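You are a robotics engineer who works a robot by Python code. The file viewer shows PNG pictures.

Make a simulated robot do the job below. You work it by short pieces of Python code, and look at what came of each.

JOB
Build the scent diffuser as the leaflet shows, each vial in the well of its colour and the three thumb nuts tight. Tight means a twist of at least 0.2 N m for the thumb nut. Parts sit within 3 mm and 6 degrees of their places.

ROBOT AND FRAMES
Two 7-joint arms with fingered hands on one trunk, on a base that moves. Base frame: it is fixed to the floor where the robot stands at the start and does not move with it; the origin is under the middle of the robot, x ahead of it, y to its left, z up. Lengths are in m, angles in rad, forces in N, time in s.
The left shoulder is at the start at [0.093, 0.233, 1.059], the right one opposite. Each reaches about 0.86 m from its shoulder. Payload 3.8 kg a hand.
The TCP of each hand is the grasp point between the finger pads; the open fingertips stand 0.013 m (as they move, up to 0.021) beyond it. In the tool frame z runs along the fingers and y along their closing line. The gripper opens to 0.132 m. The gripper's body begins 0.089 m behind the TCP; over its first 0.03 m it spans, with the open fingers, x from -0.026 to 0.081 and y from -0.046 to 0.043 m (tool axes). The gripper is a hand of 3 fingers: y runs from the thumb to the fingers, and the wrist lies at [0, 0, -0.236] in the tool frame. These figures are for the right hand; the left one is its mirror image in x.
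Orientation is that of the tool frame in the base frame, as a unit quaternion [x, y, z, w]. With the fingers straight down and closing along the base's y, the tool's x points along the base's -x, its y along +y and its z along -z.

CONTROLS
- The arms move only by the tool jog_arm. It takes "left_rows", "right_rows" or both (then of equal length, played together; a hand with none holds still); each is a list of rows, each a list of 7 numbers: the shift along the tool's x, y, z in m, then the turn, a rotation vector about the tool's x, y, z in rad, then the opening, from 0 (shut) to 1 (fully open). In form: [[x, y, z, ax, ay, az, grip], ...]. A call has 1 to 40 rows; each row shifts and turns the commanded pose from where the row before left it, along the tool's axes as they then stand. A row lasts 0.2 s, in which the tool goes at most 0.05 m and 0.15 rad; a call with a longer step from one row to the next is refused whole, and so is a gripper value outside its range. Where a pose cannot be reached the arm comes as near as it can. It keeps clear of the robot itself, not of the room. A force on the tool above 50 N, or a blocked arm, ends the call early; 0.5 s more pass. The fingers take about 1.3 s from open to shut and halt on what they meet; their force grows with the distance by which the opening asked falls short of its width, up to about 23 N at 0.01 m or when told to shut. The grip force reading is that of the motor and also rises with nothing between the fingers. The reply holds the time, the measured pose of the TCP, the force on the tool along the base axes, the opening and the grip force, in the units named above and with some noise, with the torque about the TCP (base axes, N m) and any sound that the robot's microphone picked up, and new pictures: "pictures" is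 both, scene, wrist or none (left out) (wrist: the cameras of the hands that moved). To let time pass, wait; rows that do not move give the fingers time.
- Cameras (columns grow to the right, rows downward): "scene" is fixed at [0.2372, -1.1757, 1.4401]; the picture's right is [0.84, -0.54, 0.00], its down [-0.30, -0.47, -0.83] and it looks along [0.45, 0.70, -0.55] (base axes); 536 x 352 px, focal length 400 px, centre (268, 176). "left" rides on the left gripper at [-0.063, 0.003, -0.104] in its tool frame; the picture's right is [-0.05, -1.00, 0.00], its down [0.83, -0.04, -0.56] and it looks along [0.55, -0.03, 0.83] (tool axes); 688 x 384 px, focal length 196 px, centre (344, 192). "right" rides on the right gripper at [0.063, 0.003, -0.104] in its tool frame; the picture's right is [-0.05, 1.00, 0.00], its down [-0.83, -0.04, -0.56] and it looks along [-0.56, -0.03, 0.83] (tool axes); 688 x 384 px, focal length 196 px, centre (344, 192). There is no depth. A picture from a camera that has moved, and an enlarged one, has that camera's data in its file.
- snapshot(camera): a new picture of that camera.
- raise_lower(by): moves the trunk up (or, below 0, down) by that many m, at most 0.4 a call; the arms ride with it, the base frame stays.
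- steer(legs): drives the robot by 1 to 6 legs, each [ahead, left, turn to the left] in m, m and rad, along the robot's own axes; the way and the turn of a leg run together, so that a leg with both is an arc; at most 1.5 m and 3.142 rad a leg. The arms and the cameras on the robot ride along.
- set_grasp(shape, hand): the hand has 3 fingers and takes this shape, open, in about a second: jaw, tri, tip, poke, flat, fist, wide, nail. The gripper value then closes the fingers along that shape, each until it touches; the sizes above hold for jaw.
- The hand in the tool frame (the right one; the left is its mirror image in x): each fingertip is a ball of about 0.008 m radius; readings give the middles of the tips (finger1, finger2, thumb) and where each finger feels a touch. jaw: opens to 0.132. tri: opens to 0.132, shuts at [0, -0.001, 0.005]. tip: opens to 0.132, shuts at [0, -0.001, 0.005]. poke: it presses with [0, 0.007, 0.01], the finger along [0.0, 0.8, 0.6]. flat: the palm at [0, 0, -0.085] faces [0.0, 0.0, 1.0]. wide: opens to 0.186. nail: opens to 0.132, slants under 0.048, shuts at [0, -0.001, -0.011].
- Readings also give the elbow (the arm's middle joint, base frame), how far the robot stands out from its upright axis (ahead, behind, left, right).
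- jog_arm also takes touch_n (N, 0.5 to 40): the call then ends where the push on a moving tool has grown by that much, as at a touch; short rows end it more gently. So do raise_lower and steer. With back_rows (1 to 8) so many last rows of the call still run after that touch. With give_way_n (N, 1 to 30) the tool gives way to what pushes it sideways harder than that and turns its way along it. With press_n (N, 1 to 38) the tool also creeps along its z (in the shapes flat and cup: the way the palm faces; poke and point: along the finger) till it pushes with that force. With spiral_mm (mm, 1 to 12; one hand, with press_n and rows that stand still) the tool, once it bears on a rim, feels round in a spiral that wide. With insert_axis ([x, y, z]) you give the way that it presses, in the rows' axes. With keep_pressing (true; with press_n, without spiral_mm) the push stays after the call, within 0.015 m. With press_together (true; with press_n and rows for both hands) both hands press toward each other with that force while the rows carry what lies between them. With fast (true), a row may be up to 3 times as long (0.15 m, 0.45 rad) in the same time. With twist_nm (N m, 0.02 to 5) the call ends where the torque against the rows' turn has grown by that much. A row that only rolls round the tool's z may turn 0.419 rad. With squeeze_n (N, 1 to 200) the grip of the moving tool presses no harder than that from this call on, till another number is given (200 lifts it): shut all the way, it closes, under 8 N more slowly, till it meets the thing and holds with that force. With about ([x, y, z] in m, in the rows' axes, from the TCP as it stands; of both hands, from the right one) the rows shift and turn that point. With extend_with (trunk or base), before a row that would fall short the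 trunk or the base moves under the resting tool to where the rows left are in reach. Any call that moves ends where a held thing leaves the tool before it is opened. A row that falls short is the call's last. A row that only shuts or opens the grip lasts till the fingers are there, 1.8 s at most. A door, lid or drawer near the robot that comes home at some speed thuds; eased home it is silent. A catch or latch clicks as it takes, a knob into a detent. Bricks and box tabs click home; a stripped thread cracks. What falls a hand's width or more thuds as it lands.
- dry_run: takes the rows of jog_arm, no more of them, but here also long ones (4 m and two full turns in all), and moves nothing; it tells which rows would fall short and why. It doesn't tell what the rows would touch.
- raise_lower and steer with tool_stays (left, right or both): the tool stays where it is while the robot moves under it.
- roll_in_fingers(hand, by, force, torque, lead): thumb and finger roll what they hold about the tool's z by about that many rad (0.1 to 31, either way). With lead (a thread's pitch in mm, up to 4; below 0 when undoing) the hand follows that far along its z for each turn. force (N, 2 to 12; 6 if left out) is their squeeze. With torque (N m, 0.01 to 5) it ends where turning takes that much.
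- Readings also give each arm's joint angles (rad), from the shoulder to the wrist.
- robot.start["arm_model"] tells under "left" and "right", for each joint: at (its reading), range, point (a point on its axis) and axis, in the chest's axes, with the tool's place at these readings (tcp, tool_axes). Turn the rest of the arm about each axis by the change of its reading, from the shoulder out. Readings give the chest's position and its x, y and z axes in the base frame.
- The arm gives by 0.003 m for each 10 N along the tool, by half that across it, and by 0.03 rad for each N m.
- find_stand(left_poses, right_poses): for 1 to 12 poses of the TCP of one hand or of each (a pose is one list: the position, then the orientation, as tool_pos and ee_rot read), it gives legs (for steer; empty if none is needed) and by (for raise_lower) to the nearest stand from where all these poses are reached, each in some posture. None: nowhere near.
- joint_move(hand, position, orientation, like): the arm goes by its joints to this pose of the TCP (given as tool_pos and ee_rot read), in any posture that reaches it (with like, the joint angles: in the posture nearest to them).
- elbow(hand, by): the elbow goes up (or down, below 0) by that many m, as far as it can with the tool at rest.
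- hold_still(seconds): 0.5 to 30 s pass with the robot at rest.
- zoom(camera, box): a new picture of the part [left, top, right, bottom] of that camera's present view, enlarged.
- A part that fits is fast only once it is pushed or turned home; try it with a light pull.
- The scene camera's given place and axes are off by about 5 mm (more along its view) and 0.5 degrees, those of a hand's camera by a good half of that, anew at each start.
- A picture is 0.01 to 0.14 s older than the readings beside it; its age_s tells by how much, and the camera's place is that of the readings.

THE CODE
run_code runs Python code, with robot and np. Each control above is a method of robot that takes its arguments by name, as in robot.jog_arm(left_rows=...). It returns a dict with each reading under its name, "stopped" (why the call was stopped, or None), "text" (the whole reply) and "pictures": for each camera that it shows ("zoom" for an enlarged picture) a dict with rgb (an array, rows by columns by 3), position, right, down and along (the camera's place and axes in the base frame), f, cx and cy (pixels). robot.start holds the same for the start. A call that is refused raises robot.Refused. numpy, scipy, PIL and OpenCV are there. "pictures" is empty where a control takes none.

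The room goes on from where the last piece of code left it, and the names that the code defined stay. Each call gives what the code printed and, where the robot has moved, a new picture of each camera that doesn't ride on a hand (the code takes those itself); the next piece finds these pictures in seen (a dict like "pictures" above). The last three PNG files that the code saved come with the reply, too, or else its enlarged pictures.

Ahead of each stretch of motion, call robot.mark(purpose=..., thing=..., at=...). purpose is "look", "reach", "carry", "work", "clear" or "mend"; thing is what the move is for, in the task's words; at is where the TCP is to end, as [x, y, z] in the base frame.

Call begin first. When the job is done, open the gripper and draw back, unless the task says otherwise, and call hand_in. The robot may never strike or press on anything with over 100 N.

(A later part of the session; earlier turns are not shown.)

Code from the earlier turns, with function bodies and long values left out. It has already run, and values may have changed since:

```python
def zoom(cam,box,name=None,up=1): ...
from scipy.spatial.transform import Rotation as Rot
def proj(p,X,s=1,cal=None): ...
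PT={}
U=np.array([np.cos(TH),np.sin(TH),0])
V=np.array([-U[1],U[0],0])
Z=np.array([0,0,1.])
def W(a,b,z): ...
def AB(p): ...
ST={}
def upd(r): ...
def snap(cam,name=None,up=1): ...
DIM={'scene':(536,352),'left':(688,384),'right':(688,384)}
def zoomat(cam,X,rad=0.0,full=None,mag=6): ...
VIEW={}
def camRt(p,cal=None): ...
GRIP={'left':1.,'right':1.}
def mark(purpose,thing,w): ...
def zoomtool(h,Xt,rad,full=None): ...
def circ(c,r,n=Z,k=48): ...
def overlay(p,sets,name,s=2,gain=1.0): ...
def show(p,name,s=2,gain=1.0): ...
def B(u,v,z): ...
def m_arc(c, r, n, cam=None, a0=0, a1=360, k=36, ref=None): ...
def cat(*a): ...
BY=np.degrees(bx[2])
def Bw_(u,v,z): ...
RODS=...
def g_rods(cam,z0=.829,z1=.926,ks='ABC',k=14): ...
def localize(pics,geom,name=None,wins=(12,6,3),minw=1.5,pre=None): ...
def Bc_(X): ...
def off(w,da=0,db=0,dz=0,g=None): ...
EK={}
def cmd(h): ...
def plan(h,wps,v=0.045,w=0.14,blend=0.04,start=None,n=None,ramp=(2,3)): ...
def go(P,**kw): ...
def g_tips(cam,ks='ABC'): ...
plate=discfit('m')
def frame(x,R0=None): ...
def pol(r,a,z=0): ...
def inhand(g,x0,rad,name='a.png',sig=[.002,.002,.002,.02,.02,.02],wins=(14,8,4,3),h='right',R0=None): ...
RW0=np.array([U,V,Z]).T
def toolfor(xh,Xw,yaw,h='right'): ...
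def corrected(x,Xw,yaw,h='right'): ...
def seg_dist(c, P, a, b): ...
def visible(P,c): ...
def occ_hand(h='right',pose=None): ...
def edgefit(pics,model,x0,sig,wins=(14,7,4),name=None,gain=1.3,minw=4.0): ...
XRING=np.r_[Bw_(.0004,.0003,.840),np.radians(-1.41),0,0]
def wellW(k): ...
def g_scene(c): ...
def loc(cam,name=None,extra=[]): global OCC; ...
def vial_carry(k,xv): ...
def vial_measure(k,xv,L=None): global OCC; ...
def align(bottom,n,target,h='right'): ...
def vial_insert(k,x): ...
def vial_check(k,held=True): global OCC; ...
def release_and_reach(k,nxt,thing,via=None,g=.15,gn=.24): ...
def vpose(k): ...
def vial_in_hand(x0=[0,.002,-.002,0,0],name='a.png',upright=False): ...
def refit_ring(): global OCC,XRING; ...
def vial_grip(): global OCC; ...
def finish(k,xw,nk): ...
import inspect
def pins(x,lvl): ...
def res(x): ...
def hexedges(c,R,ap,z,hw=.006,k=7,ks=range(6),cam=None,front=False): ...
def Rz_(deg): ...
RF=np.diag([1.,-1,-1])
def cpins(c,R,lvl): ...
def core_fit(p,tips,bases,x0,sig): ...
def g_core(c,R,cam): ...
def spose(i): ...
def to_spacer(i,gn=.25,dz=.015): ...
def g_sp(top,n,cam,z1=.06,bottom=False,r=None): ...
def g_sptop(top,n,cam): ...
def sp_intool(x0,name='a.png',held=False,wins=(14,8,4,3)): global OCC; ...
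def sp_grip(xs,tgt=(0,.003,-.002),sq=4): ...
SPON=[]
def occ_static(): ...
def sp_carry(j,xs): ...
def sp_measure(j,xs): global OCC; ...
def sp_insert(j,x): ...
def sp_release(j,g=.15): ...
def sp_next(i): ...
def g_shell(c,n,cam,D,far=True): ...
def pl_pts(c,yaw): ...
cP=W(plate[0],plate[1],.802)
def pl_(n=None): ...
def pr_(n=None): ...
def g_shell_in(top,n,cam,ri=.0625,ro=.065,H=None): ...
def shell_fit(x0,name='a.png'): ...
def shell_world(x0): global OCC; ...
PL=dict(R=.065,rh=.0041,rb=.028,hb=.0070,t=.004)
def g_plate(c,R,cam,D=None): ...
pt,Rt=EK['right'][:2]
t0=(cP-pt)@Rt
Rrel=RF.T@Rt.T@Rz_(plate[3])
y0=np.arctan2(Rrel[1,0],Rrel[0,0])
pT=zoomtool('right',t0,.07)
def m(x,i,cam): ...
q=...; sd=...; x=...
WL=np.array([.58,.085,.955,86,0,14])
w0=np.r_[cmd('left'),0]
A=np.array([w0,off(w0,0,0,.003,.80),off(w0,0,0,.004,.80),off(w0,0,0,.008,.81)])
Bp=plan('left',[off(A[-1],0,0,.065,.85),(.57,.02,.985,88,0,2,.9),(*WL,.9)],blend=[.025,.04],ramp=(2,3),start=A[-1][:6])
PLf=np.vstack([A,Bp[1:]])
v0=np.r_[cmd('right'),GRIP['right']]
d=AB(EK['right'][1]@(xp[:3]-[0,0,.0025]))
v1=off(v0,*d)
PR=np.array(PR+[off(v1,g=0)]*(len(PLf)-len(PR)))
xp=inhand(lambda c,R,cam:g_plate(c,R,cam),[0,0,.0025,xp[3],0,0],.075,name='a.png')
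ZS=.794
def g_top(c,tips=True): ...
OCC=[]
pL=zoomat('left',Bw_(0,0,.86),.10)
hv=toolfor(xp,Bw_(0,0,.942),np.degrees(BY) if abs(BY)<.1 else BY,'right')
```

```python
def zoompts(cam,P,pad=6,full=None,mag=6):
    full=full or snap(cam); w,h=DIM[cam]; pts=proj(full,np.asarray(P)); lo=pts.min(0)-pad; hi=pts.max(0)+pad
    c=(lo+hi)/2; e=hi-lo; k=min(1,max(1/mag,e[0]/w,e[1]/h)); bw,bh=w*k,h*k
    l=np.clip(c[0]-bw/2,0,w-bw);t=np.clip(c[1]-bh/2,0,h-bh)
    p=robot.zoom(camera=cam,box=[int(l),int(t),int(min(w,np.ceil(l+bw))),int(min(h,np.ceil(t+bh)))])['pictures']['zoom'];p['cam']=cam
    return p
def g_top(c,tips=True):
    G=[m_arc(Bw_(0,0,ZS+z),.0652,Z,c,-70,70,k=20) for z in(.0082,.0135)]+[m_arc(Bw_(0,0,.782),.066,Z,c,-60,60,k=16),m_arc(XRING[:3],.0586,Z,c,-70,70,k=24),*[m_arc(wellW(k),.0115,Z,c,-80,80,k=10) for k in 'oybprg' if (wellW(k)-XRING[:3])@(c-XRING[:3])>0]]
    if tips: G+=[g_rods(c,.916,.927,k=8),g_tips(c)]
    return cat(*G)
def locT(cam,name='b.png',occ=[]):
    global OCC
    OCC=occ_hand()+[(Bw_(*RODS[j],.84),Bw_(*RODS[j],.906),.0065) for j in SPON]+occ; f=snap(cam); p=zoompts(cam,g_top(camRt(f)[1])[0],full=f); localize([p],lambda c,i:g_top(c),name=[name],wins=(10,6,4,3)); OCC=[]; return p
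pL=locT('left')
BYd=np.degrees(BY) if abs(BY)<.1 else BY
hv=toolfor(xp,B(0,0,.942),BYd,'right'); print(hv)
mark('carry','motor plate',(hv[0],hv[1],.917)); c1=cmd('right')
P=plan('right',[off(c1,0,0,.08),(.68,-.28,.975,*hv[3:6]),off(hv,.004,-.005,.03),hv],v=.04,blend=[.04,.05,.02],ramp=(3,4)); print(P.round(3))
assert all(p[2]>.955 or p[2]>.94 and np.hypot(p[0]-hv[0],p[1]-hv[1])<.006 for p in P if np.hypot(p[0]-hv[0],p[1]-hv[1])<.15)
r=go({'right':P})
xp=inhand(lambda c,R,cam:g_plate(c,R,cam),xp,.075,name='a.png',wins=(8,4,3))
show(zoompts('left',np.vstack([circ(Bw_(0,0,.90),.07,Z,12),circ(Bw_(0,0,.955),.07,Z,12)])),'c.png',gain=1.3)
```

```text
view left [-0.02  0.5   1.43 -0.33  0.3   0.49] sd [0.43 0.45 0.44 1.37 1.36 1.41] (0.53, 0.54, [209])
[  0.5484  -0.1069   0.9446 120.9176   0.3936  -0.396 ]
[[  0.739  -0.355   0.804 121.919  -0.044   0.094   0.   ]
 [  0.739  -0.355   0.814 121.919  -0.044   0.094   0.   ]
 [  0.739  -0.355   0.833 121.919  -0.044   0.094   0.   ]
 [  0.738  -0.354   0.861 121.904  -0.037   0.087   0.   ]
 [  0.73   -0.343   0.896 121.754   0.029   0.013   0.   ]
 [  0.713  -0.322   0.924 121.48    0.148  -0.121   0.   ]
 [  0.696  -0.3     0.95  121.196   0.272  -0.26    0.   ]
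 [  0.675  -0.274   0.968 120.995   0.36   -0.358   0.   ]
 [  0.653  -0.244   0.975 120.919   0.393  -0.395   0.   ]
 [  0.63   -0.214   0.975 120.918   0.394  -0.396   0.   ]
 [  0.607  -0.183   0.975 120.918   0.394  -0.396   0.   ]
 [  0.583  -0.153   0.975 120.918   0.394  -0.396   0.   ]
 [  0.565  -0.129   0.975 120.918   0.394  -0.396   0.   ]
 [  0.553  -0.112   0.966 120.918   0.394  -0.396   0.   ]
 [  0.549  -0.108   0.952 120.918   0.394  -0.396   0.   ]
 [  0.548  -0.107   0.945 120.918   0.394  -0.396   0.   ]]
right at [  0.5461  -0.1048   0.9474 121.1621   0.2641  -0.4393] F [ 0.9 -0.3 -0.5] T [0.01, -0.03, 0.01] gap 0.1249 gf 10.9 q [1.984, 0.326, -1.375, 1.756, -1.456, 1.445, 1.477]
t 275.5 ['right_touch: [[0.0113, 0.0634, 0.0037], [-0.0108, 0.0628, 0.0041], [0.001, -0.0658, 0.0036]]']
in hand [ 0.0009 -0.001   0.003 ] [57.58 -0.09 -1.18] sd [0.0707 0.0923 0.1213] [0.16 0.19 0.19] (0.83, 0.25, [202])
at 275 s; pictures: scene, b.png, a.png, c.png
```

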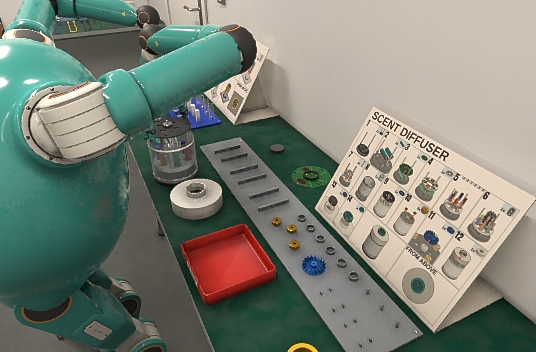

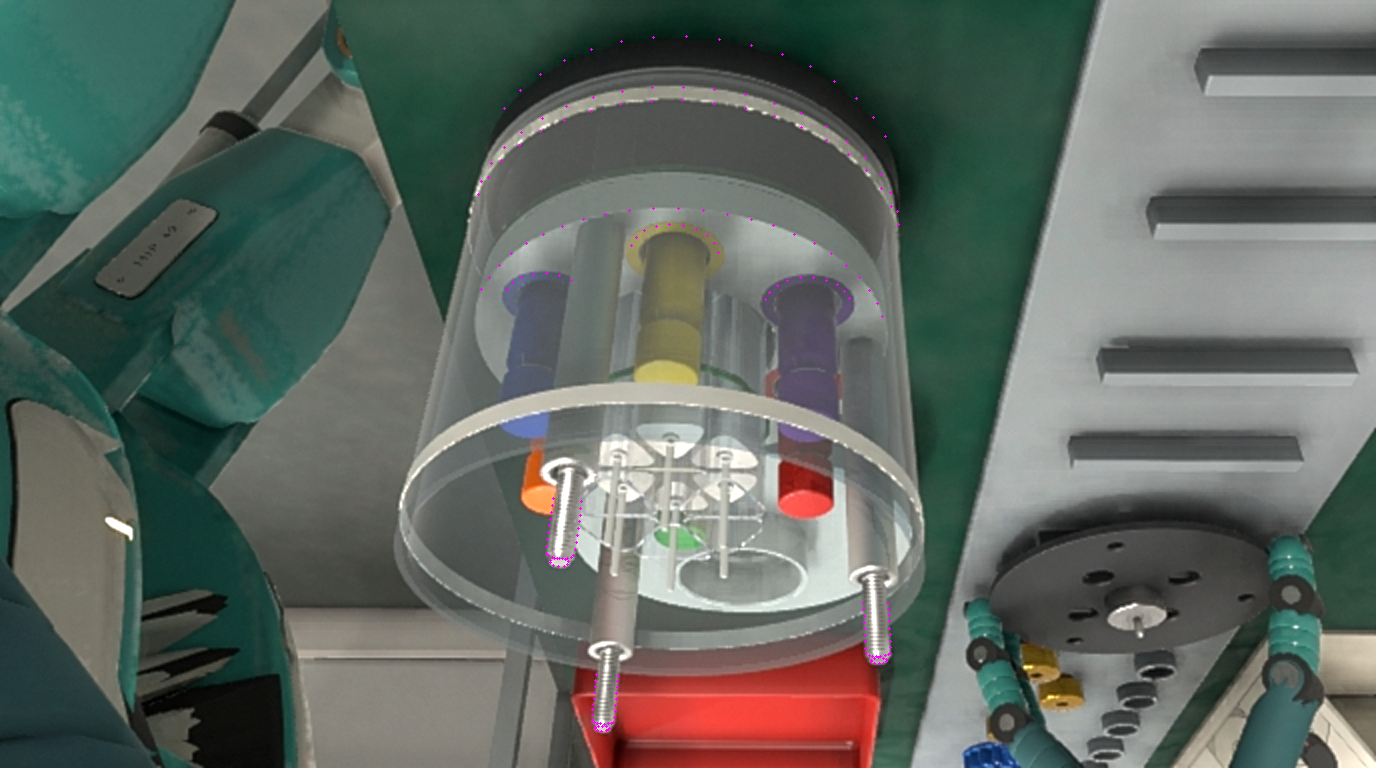

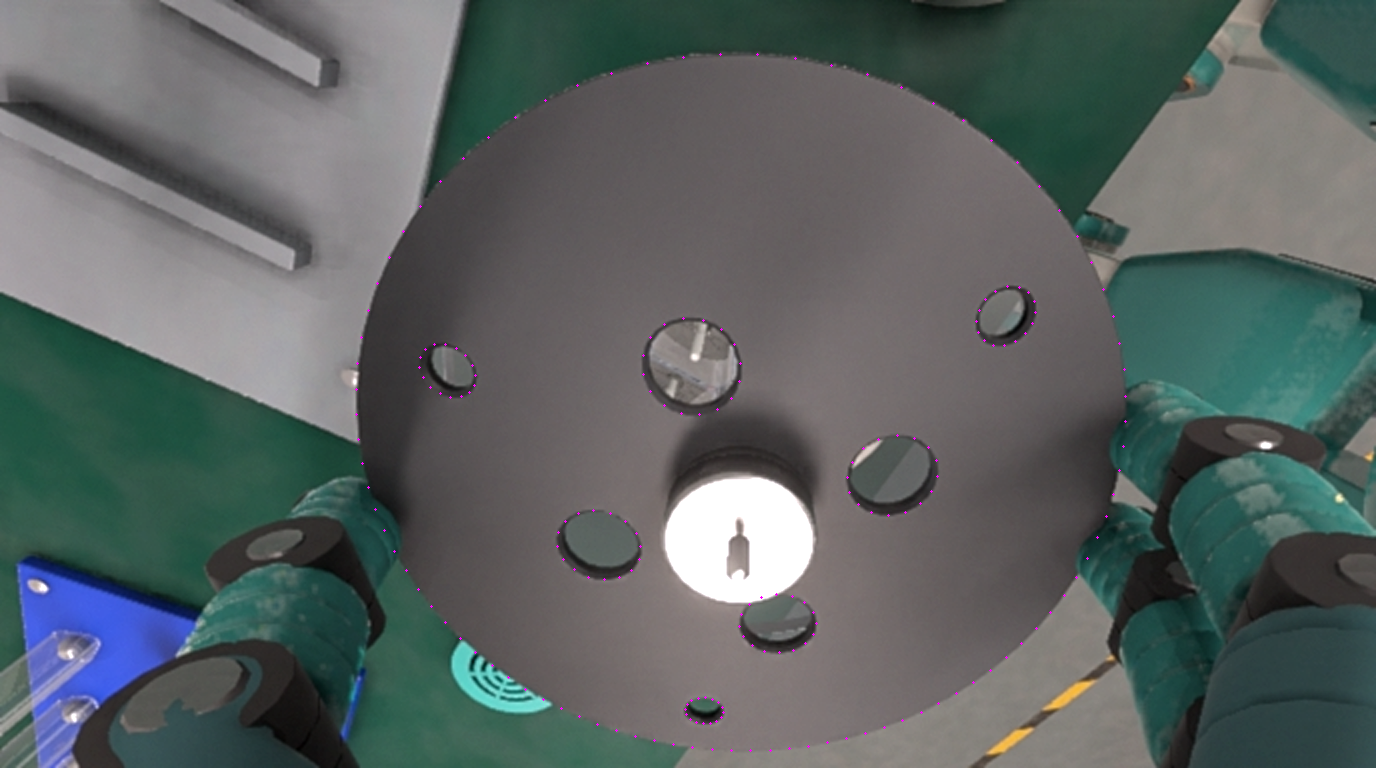

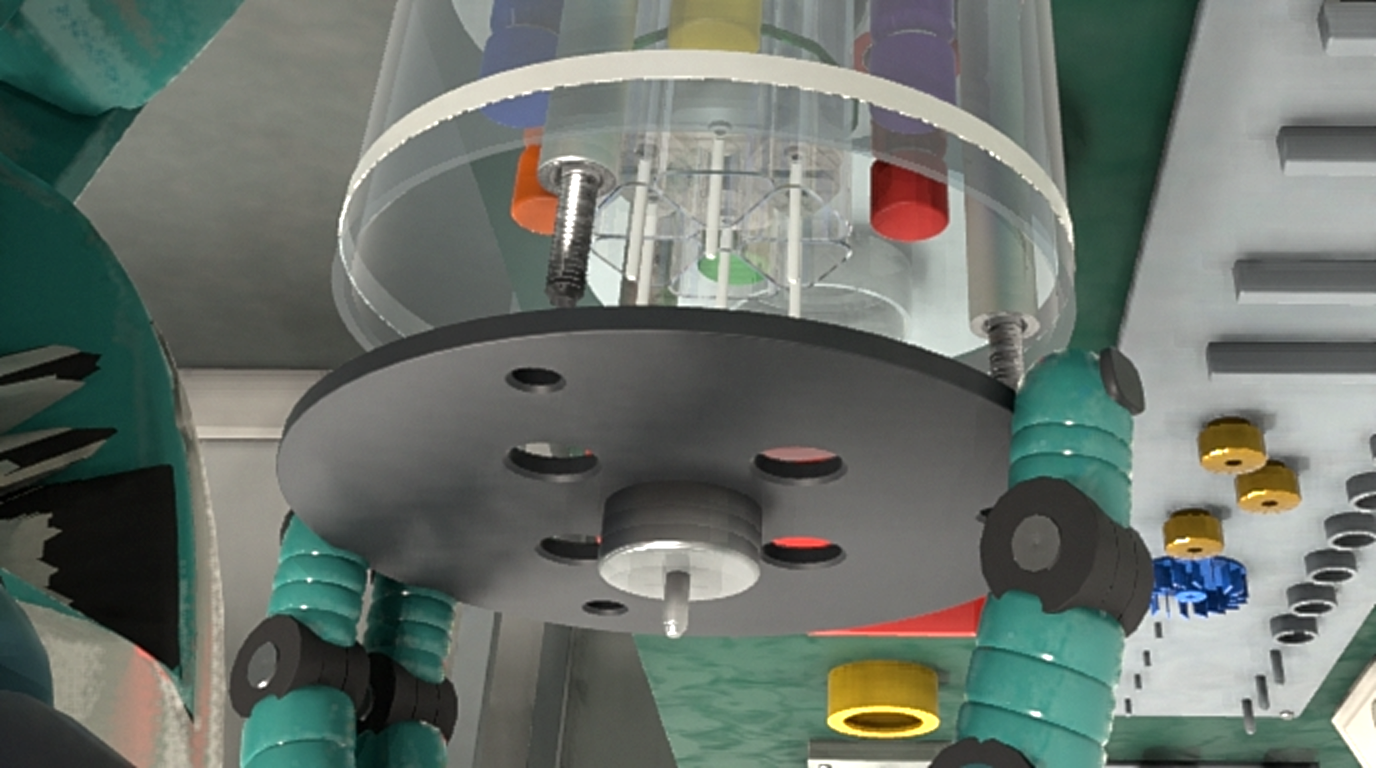

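```python
def disc_occ(c,r,t=.003):
    o=[]
    for s in np.arange(-r+t,r,t*1.5):
        hl=np.sqrt(max(r*r-s*s,0))-t*.5; o.append((c+U*s-V*hl,c+U*s+V*hl,t))
    return o
def plate_world(xp,zoomz=(.90,.955)):
    global OCC
    pt,Rt=EK['right'][:2]; c,R=frame(xp,RF); cw=pt+Rt@c; Rw=Rt@R
    locT('left',None,occ=disc_occ(cw-Z*.002,.067)); locT('scene',None,occ=disc_occ(cw-Z*.002,.067))
    pts=np.vstack([circ(Bw_(0,0,zoomz[0]),.07,Z,12),circ(Bw_(0,0,zoomz[1]),.07,Z,12)]); pics=[zoompts('left',pts),zoompts('scene',pts)]
    e=Rot.from_matrix(RW0.T@Rw).as_euler('ZYX'); OCC=occ_hand()+[(cw+Z*.004,cw+Z*.006,.0135)]
    def m(x,i,cam):
        c,R=frame(x); n=R[:,2]; return cat(g_plate(c,R,cam),m_arc(c-n*PL['t'],PL['R'],n,cam,-75,75,k=30))
    x,sd,q=edgefit(pics,m,[*cw,*e],[.002]*3+[.005,.004,.004],wins=(10,6,3,2),name=['b.png','c.png'],minw=1.2); OCC=[]
    print('hand says',Bc_(cw),np.degrees(e).round(2),'\nfit',Bc_(x[:3]),np.degrees(x[3:]).round(2),(sd*1000).round(2),q); return x
VIEW0=dict(VIEW); xw=plate_world(xp)
```

```text
view left [ 0.33  0.54 -0.3  -0.39  0.64  0.27] sd [0.45 0.48 0.75 1.46 1.41 1.56] (0.47, 0.79, [139])
view scene [ 0.06  0.11 -0.11 -0.01  0.37 -0.14] sd [1.01 1.01 1.15 0.91 0.87 1.54] (0.66, 0.51, [138])
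hand says [-0.0004  0.0004  0.9423] [-1.46 -0.17 -0.63] 
fit [-0.0021 -0.0001  0.9435] [-1.32 -0.06 -0.7 ] [0.09 0.12 0.05 2.51 1.44 1.05] (0.69, 0.25, [194, 173])
at 275 s; pictures: b.png, c.png
```

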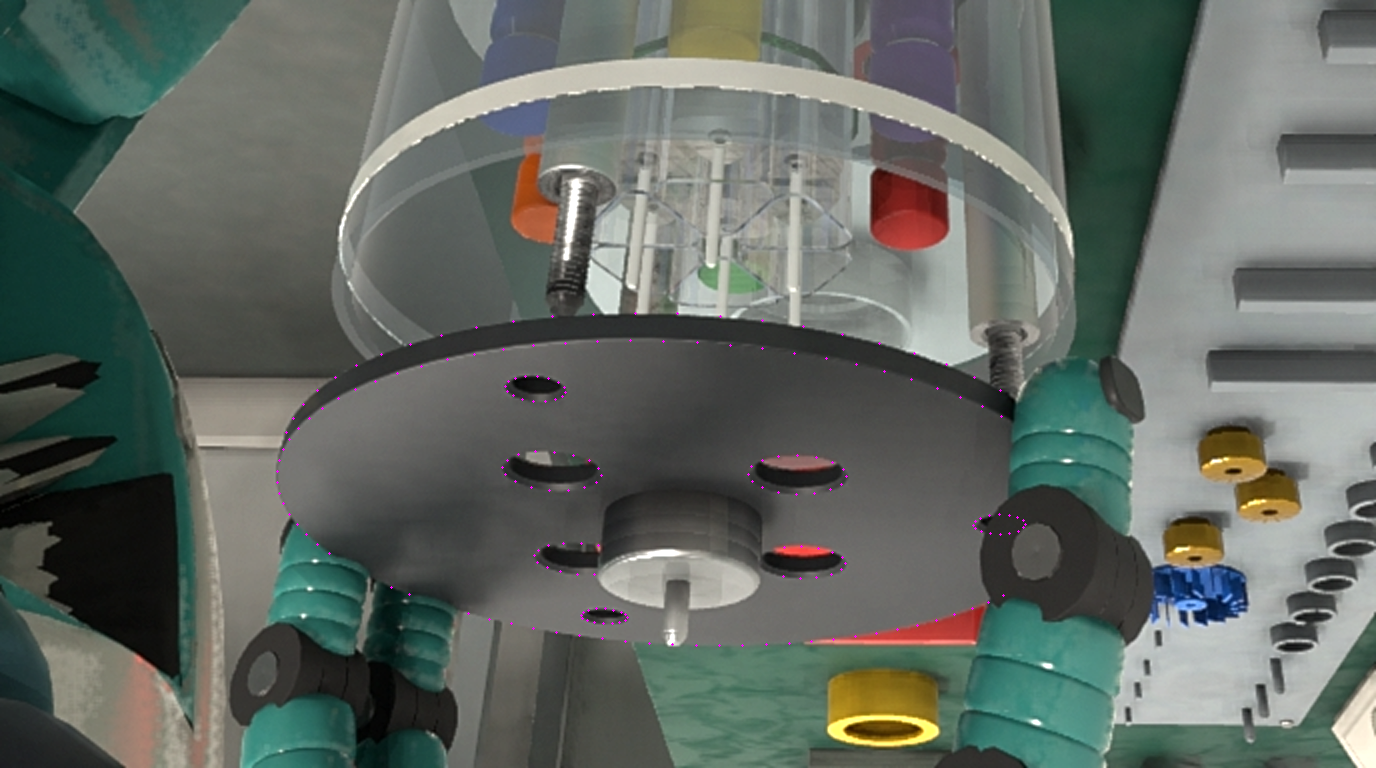

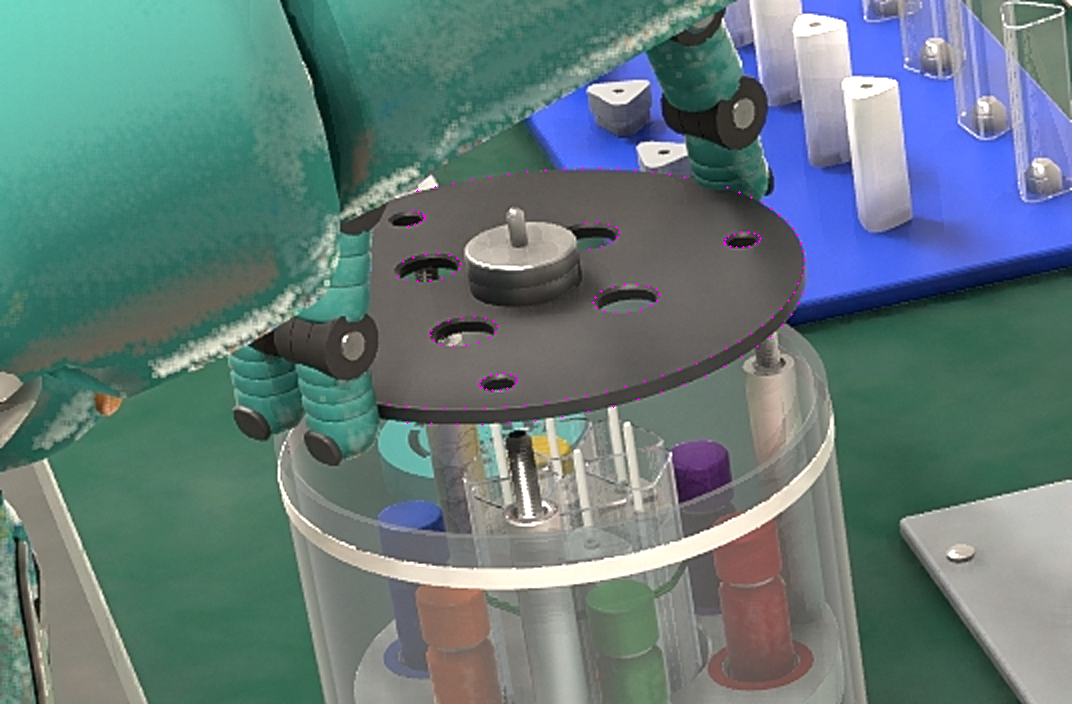

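```python
def rodcheck():
    global OCC
    out=[]
    for cam,ks,n in(('left','AC','b.png'),('scene','BC','c.png')):
        p=zoompts(cam,np.vstack([circ(Bw_(0,0,.90),.06,Z,12),circ(Bw_(0,0,.94),.06,Z,12)]))
        def m(x,i,c):
            P,N,T=cat(g_rods(c,.914,.926,ks=ks[0],k=14),g_rods(c,.914,.919,ks=ks[1],k=8)); return P+U*x[0]+V*x[1],N,T
        x,sd,q=edgefit([p],m,[0,0],[.001,.001],wins=(5,3),name=[n]); print(cam,x*1000,sd*1000,q); out.append(x)
    return out
OCC=[]; o=rodcheck()
if max(np.abs(o).max(1))<.0005:
    t1=corrected(xw,B(0,0,.937),BYd); w0=np.r_[cmd('right'),0]; w1=np.r_[t1,0]; print(w1)
    r=go({'right':np.array([w0,(w0+w1)/2,w1]+[off(w1,0,0,-d) for d in(.002,.004,.006,.008,.012,.016,.019,.021,.023,.025)])},touch_n=3.5)
    print('top at',round(cmd('right')[2]-t1[2]+.937,4))
    pts=np.vstack([circ(Bw_(0,0,.89),.07,Z,12),circ(Bw_(0,0,.94),.07,Z,12)]); show(zoompts('left',pts),'b.png',gain=1.3); show(zoompts('scene',pts),'c.png',gain=1.3); show(zoomtool('right',[0,0,0],.075),'a.png',gain=1.3)
```

```text
left [0.3053 0.3429] [0.0992 0.5146] (0.86, 0.47, [44])
scene [ 0.1431 -0.064 ] [0.2349 0.9657] (0.64, 0.34, [44])
[  0.55    -0.1066   0.9387 120.809    0.6842  -1.0457   0.    ]
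right at [  0.5497  -0.1069   0.9155 121.1582   0.7478  -0.7465] F [-1.3 -1.5 -0.1] T [-0.02, 0.0, 0.02] gap 0.1229 gf 10.8 q [1.939, 0.316, -1.421, 1.761, -1.517, 1.403, 1.48]
t 278.5 ['right_touch: [[0.0113, 0.0629, 0.0036], [-0.0103, 0.0626, 0.0041], [0.0006, -0.0655, 0.0036]]', "stopped in row 12 (right hand): the force on the tool changed by as much as was asked; the commanded pose now lies on the row's line, as far along as the tool got"]
top at 0.9138
at 279 s; pictures: scene, b.png, c.png, a.png
```

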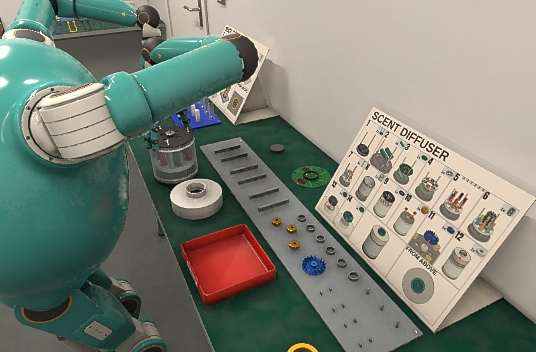

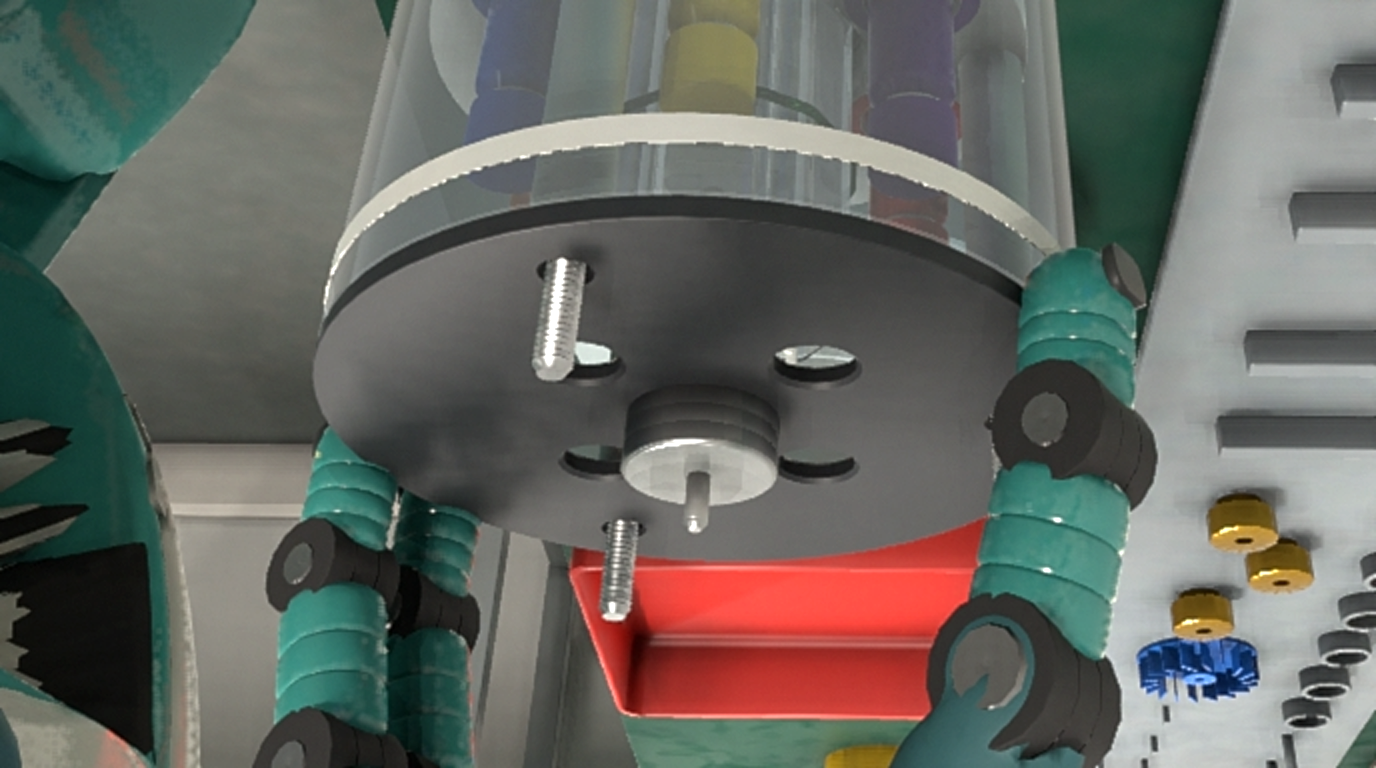

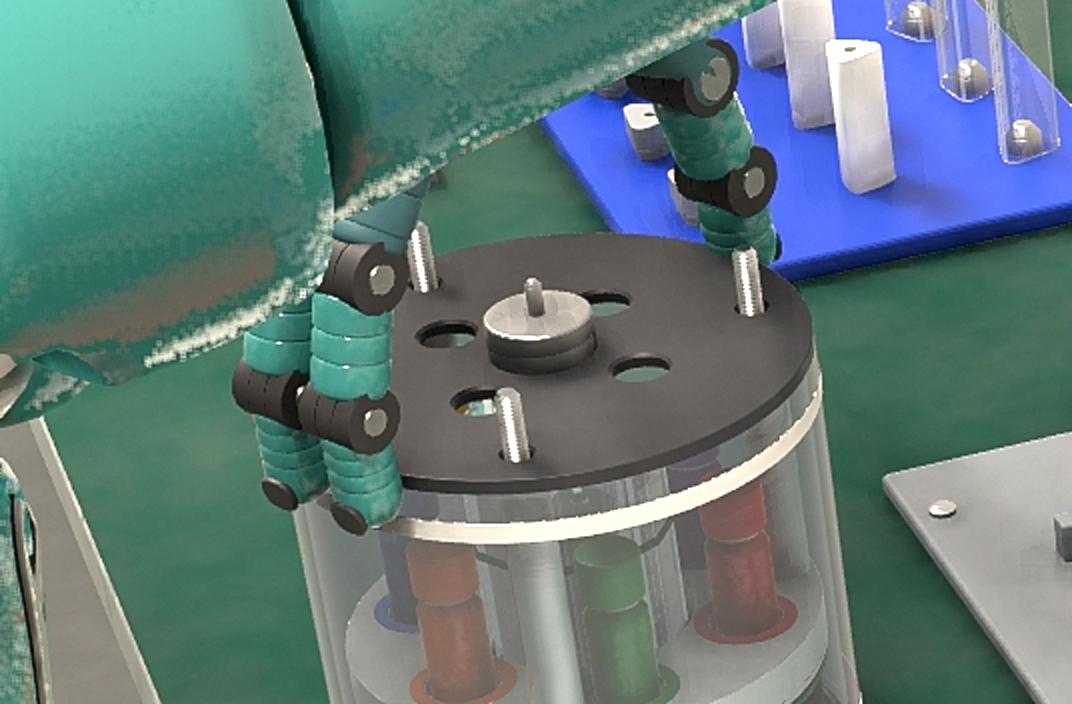

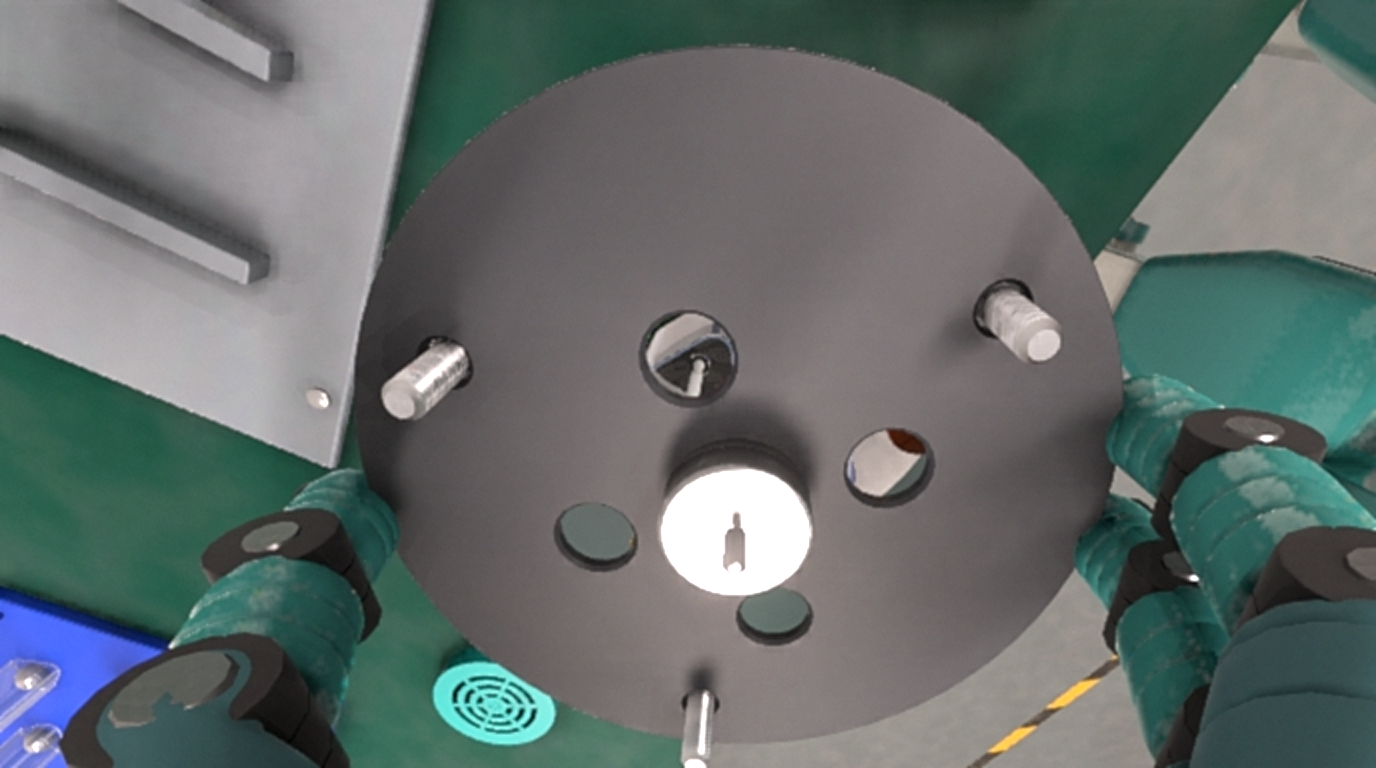

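```python
zoom('scene',[365,195,455,254],'a.png',3); zoom('scene',[335,205,425,264],'c.png',3)
NP=[AB(PT['n%d'%i]) for i in(1,2,3)]; print(NP)
pn=zoomat('scene',W(*NP[1]),.01); show(pn,'b.png',3)
```

```text
[array([ 0.7103, -0.4549,  0.8001]), array([ 0.7306, -0.496 ,  0.8001]), array([ 0.7085, -0.5488,  0.8001])]
at 279 s; pictures: a.png, c.png, b.png
```

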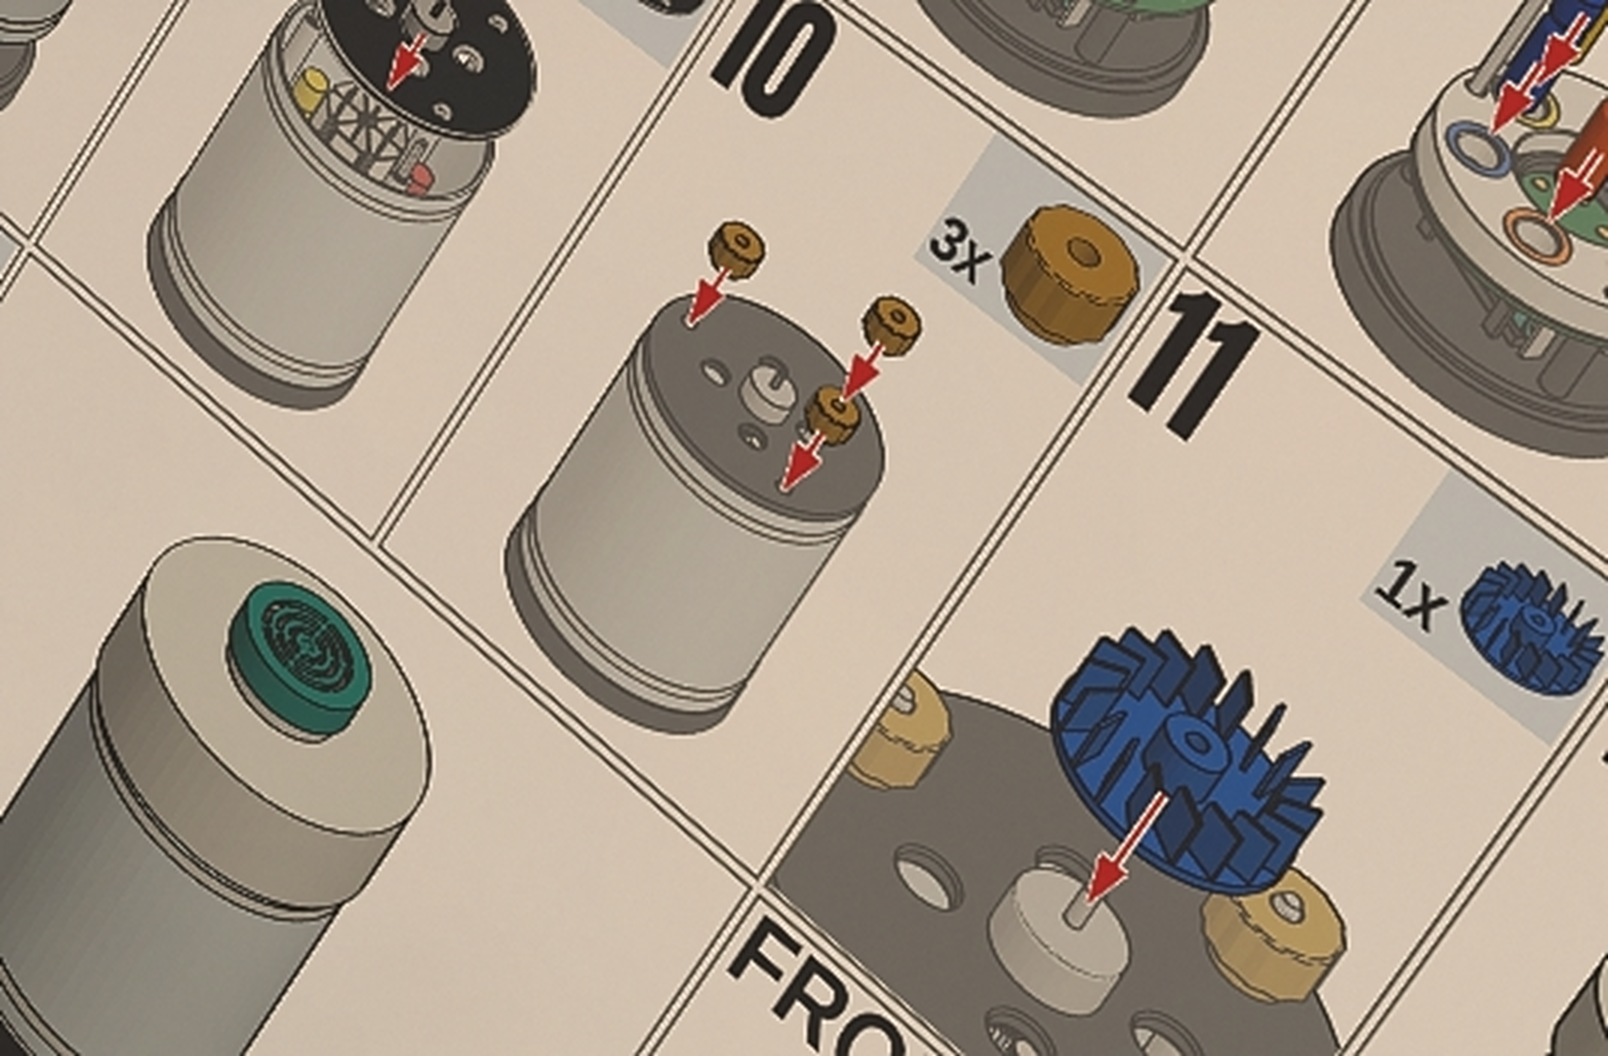

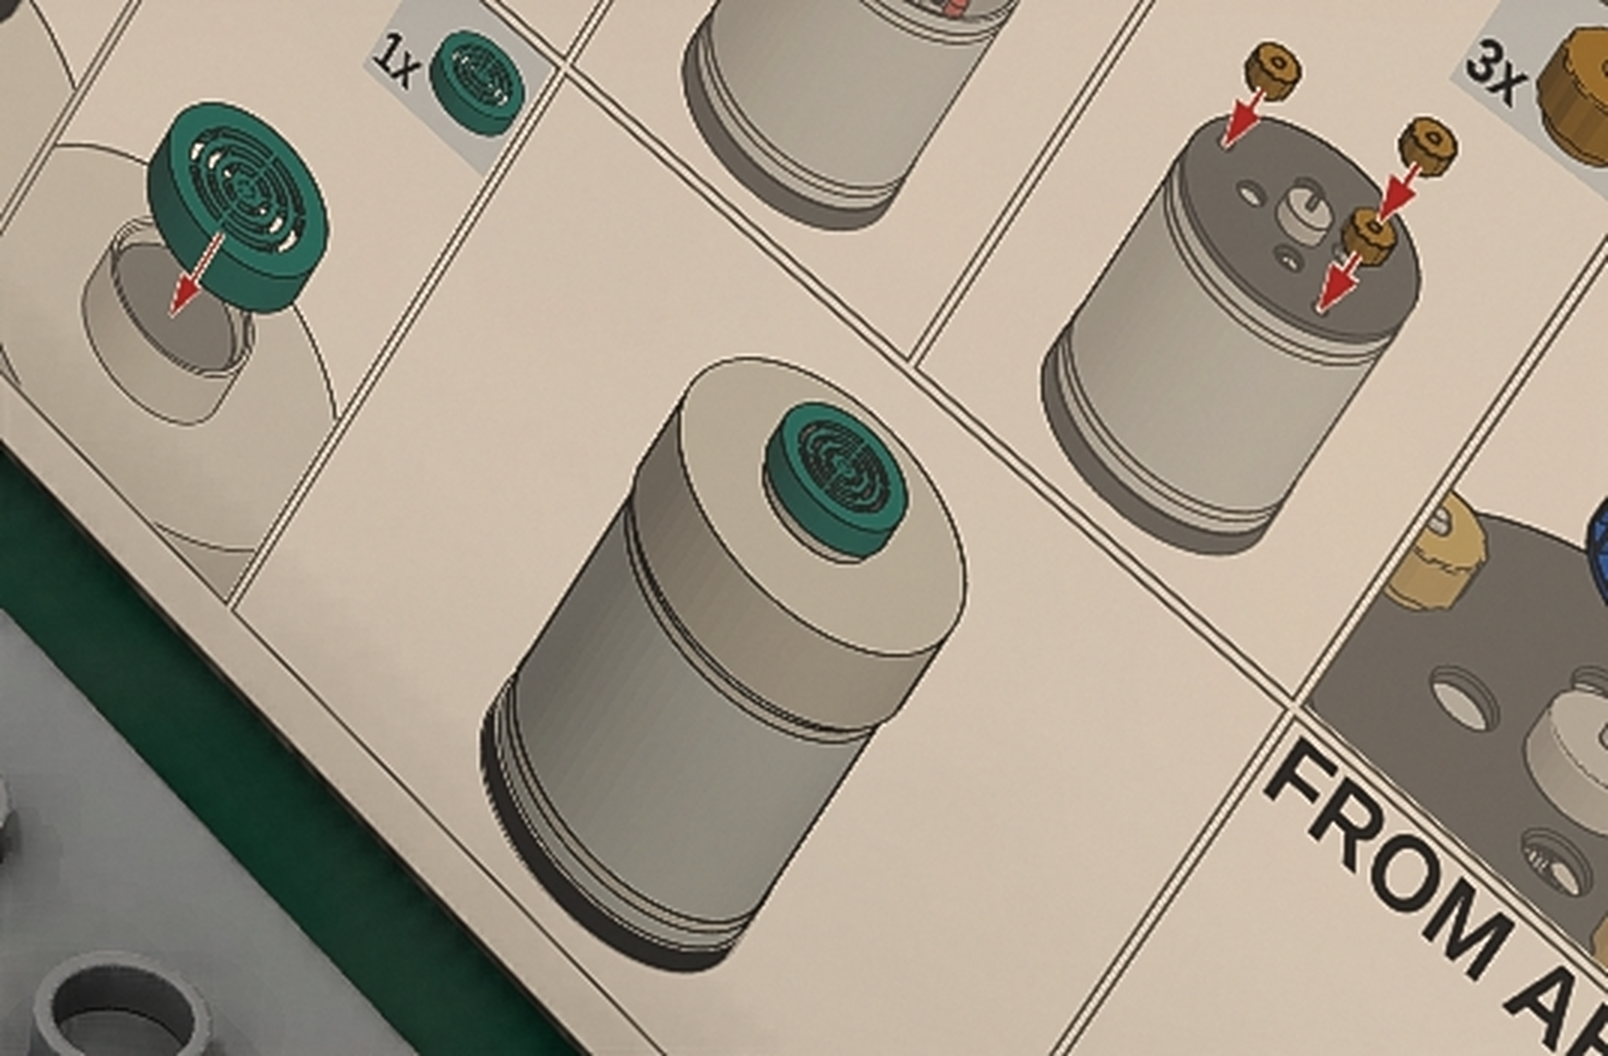

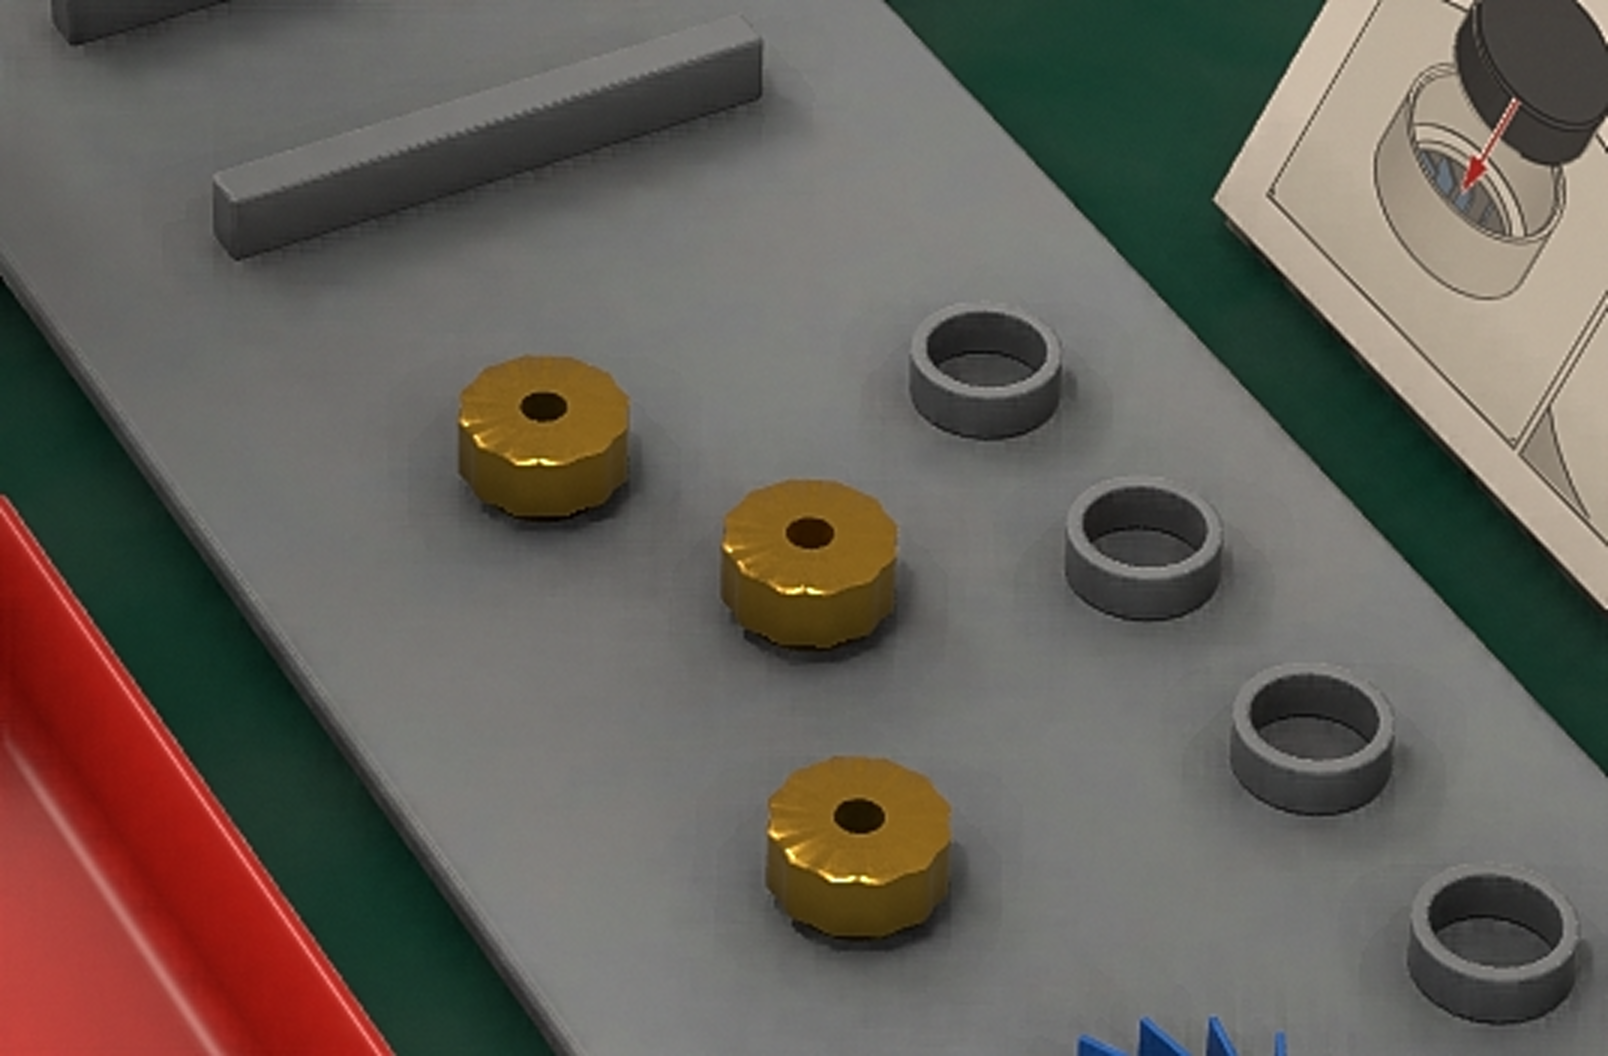

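```python
c0=cmd('right'); w0=np.r_[c0,0]; mark('clear','motor plate',(c0[0],c0[1],.975))
r=go({'right':np.array([w0,off(w0,0,0,0,.78)]+[off(w0,0,0,d,gg) for d,gg in((.006,.78),(.022,.78),(.045,.76),(.06,.72))])})
def npose(i): return np.array([NP[i][0],NP[i][1],.8015,90,0,0])
mark('reach','thumb nut',npose(0))
r=upd(robot.set_grasp(shape='tip',hand='right')); GRIP['right']=1.; print(ST['right_fingertips'])
def to_nut(i,gn=.30):
    c1=cmd('right'); nxt=npose(i); g0=GRIP['right']
    return plan('right',[(.69,-.26,.975,(c1[3]+90)/2,0,0,max(gn,min(g0,.45))),(nxt[0]+.008,nxt[1]+.035,.90,90,0,0,gn),off(nxt,dz=.055,g=gn),off(nxt,dz=.016,g=gn)],blend=[.09,.04,.02],ramp=(2,4))
P=to_nut(0); print(P.round(3)); r=go({'right':P}); print(ST['right_fingertips'])
ND=dict(r=.012,rh=.0033,H=.014)
pt,Rt=EK['right'][:2]; x0=(W(*NP[0])-pt)@Rt; pr=zoomtool('right',x0,.025); overlay(pr,[circ(x0,.012,Z,24),circ(x0,.0033,Z,12)],'a.png')
xw=None; show(zoompts('left',np.vstack([circ(Bw_(0,0,.89),.07,Z,12),circ(Bw_(0,0,.94),.07,Z,12)])),'b.png',gain=1.3)
```

```text
right at [  0.5487  -0.1062   0.9761 121.1571   0.8446  -0.808 ] F [-1.  -0.4 -0.7] T [-0.01, -0.05, 0.01] gap 0.1332 gf 0.1 q [2.021, 0.354, -1.326, 1.756, -1.41, 1.484, 1.464]
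t 281.2 []
[[0.0118, 0.0739, 0.0055], [-0.0123, 0.0747, 0.0053], [-0.0011, -0.0754, 0.0038]]
[[  0.549  -0.107   0.976 121.158   0.804  -0.766   1.   ]
 [  0.559  -0.117   0.976 120.087   0.749  -0.714   0.962]
 [  0.578  -0.138   0.976 117.946   0.638  -0.608   0.887]
 [  0.607  -0.17    0.975 114.734   0.473  -0.45    0.773]
 [  0.636  -0.202   0.975 111.511   0.308  -0.293   0.66 ]
 [  0.662  -0.236   0.972 108.087   0.168  -0.16    0.558]
 [  0.683  -0.272   0.963 104.439   0.068  -0.064   0.473]
 [  0.697  -0.31    0.95  100.678   0.013  -0.012   0.409]
 [  0.706  -0.349   0.933  96.922   0.      0.      0.367]
 [  0.713  -0.387   0.915  93.19    0.      0.      0.331]
 [  0.716  -0.423   0.893  90.411   0.      0.      0.304]
 [  0.712  -0.446   0.867  90.      0.      0.      0.3  ]
 [  0.71   -0.455   0.843  90.      0.      0.      0.3  ]
 [  0.71   -0.455   0.826  90.      0.      0.      0.3  ]
 [  0.71   -0.455   0.818  90.      0.      0.      0.3  ]]
right at [ 0.7089 -0.4536  0.8171 89.6765 -0.0943 -0.2383] F [-0.1  1.5  0.7] T [-0.01, -0.01, 0.0] gap 0.0408 gf 0.0 q [1.491, 1.29, -1.506, 2.025, -1.696, 1.194, 1.278]
t 285.4 []
[[0.0116, 0.0279, 0.0052], [-0.0113, 0.0279, 0.005], [0.0007, -0.0287, 0.0037]]
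at 285 s; pictures: scene, a.png, b.png
```

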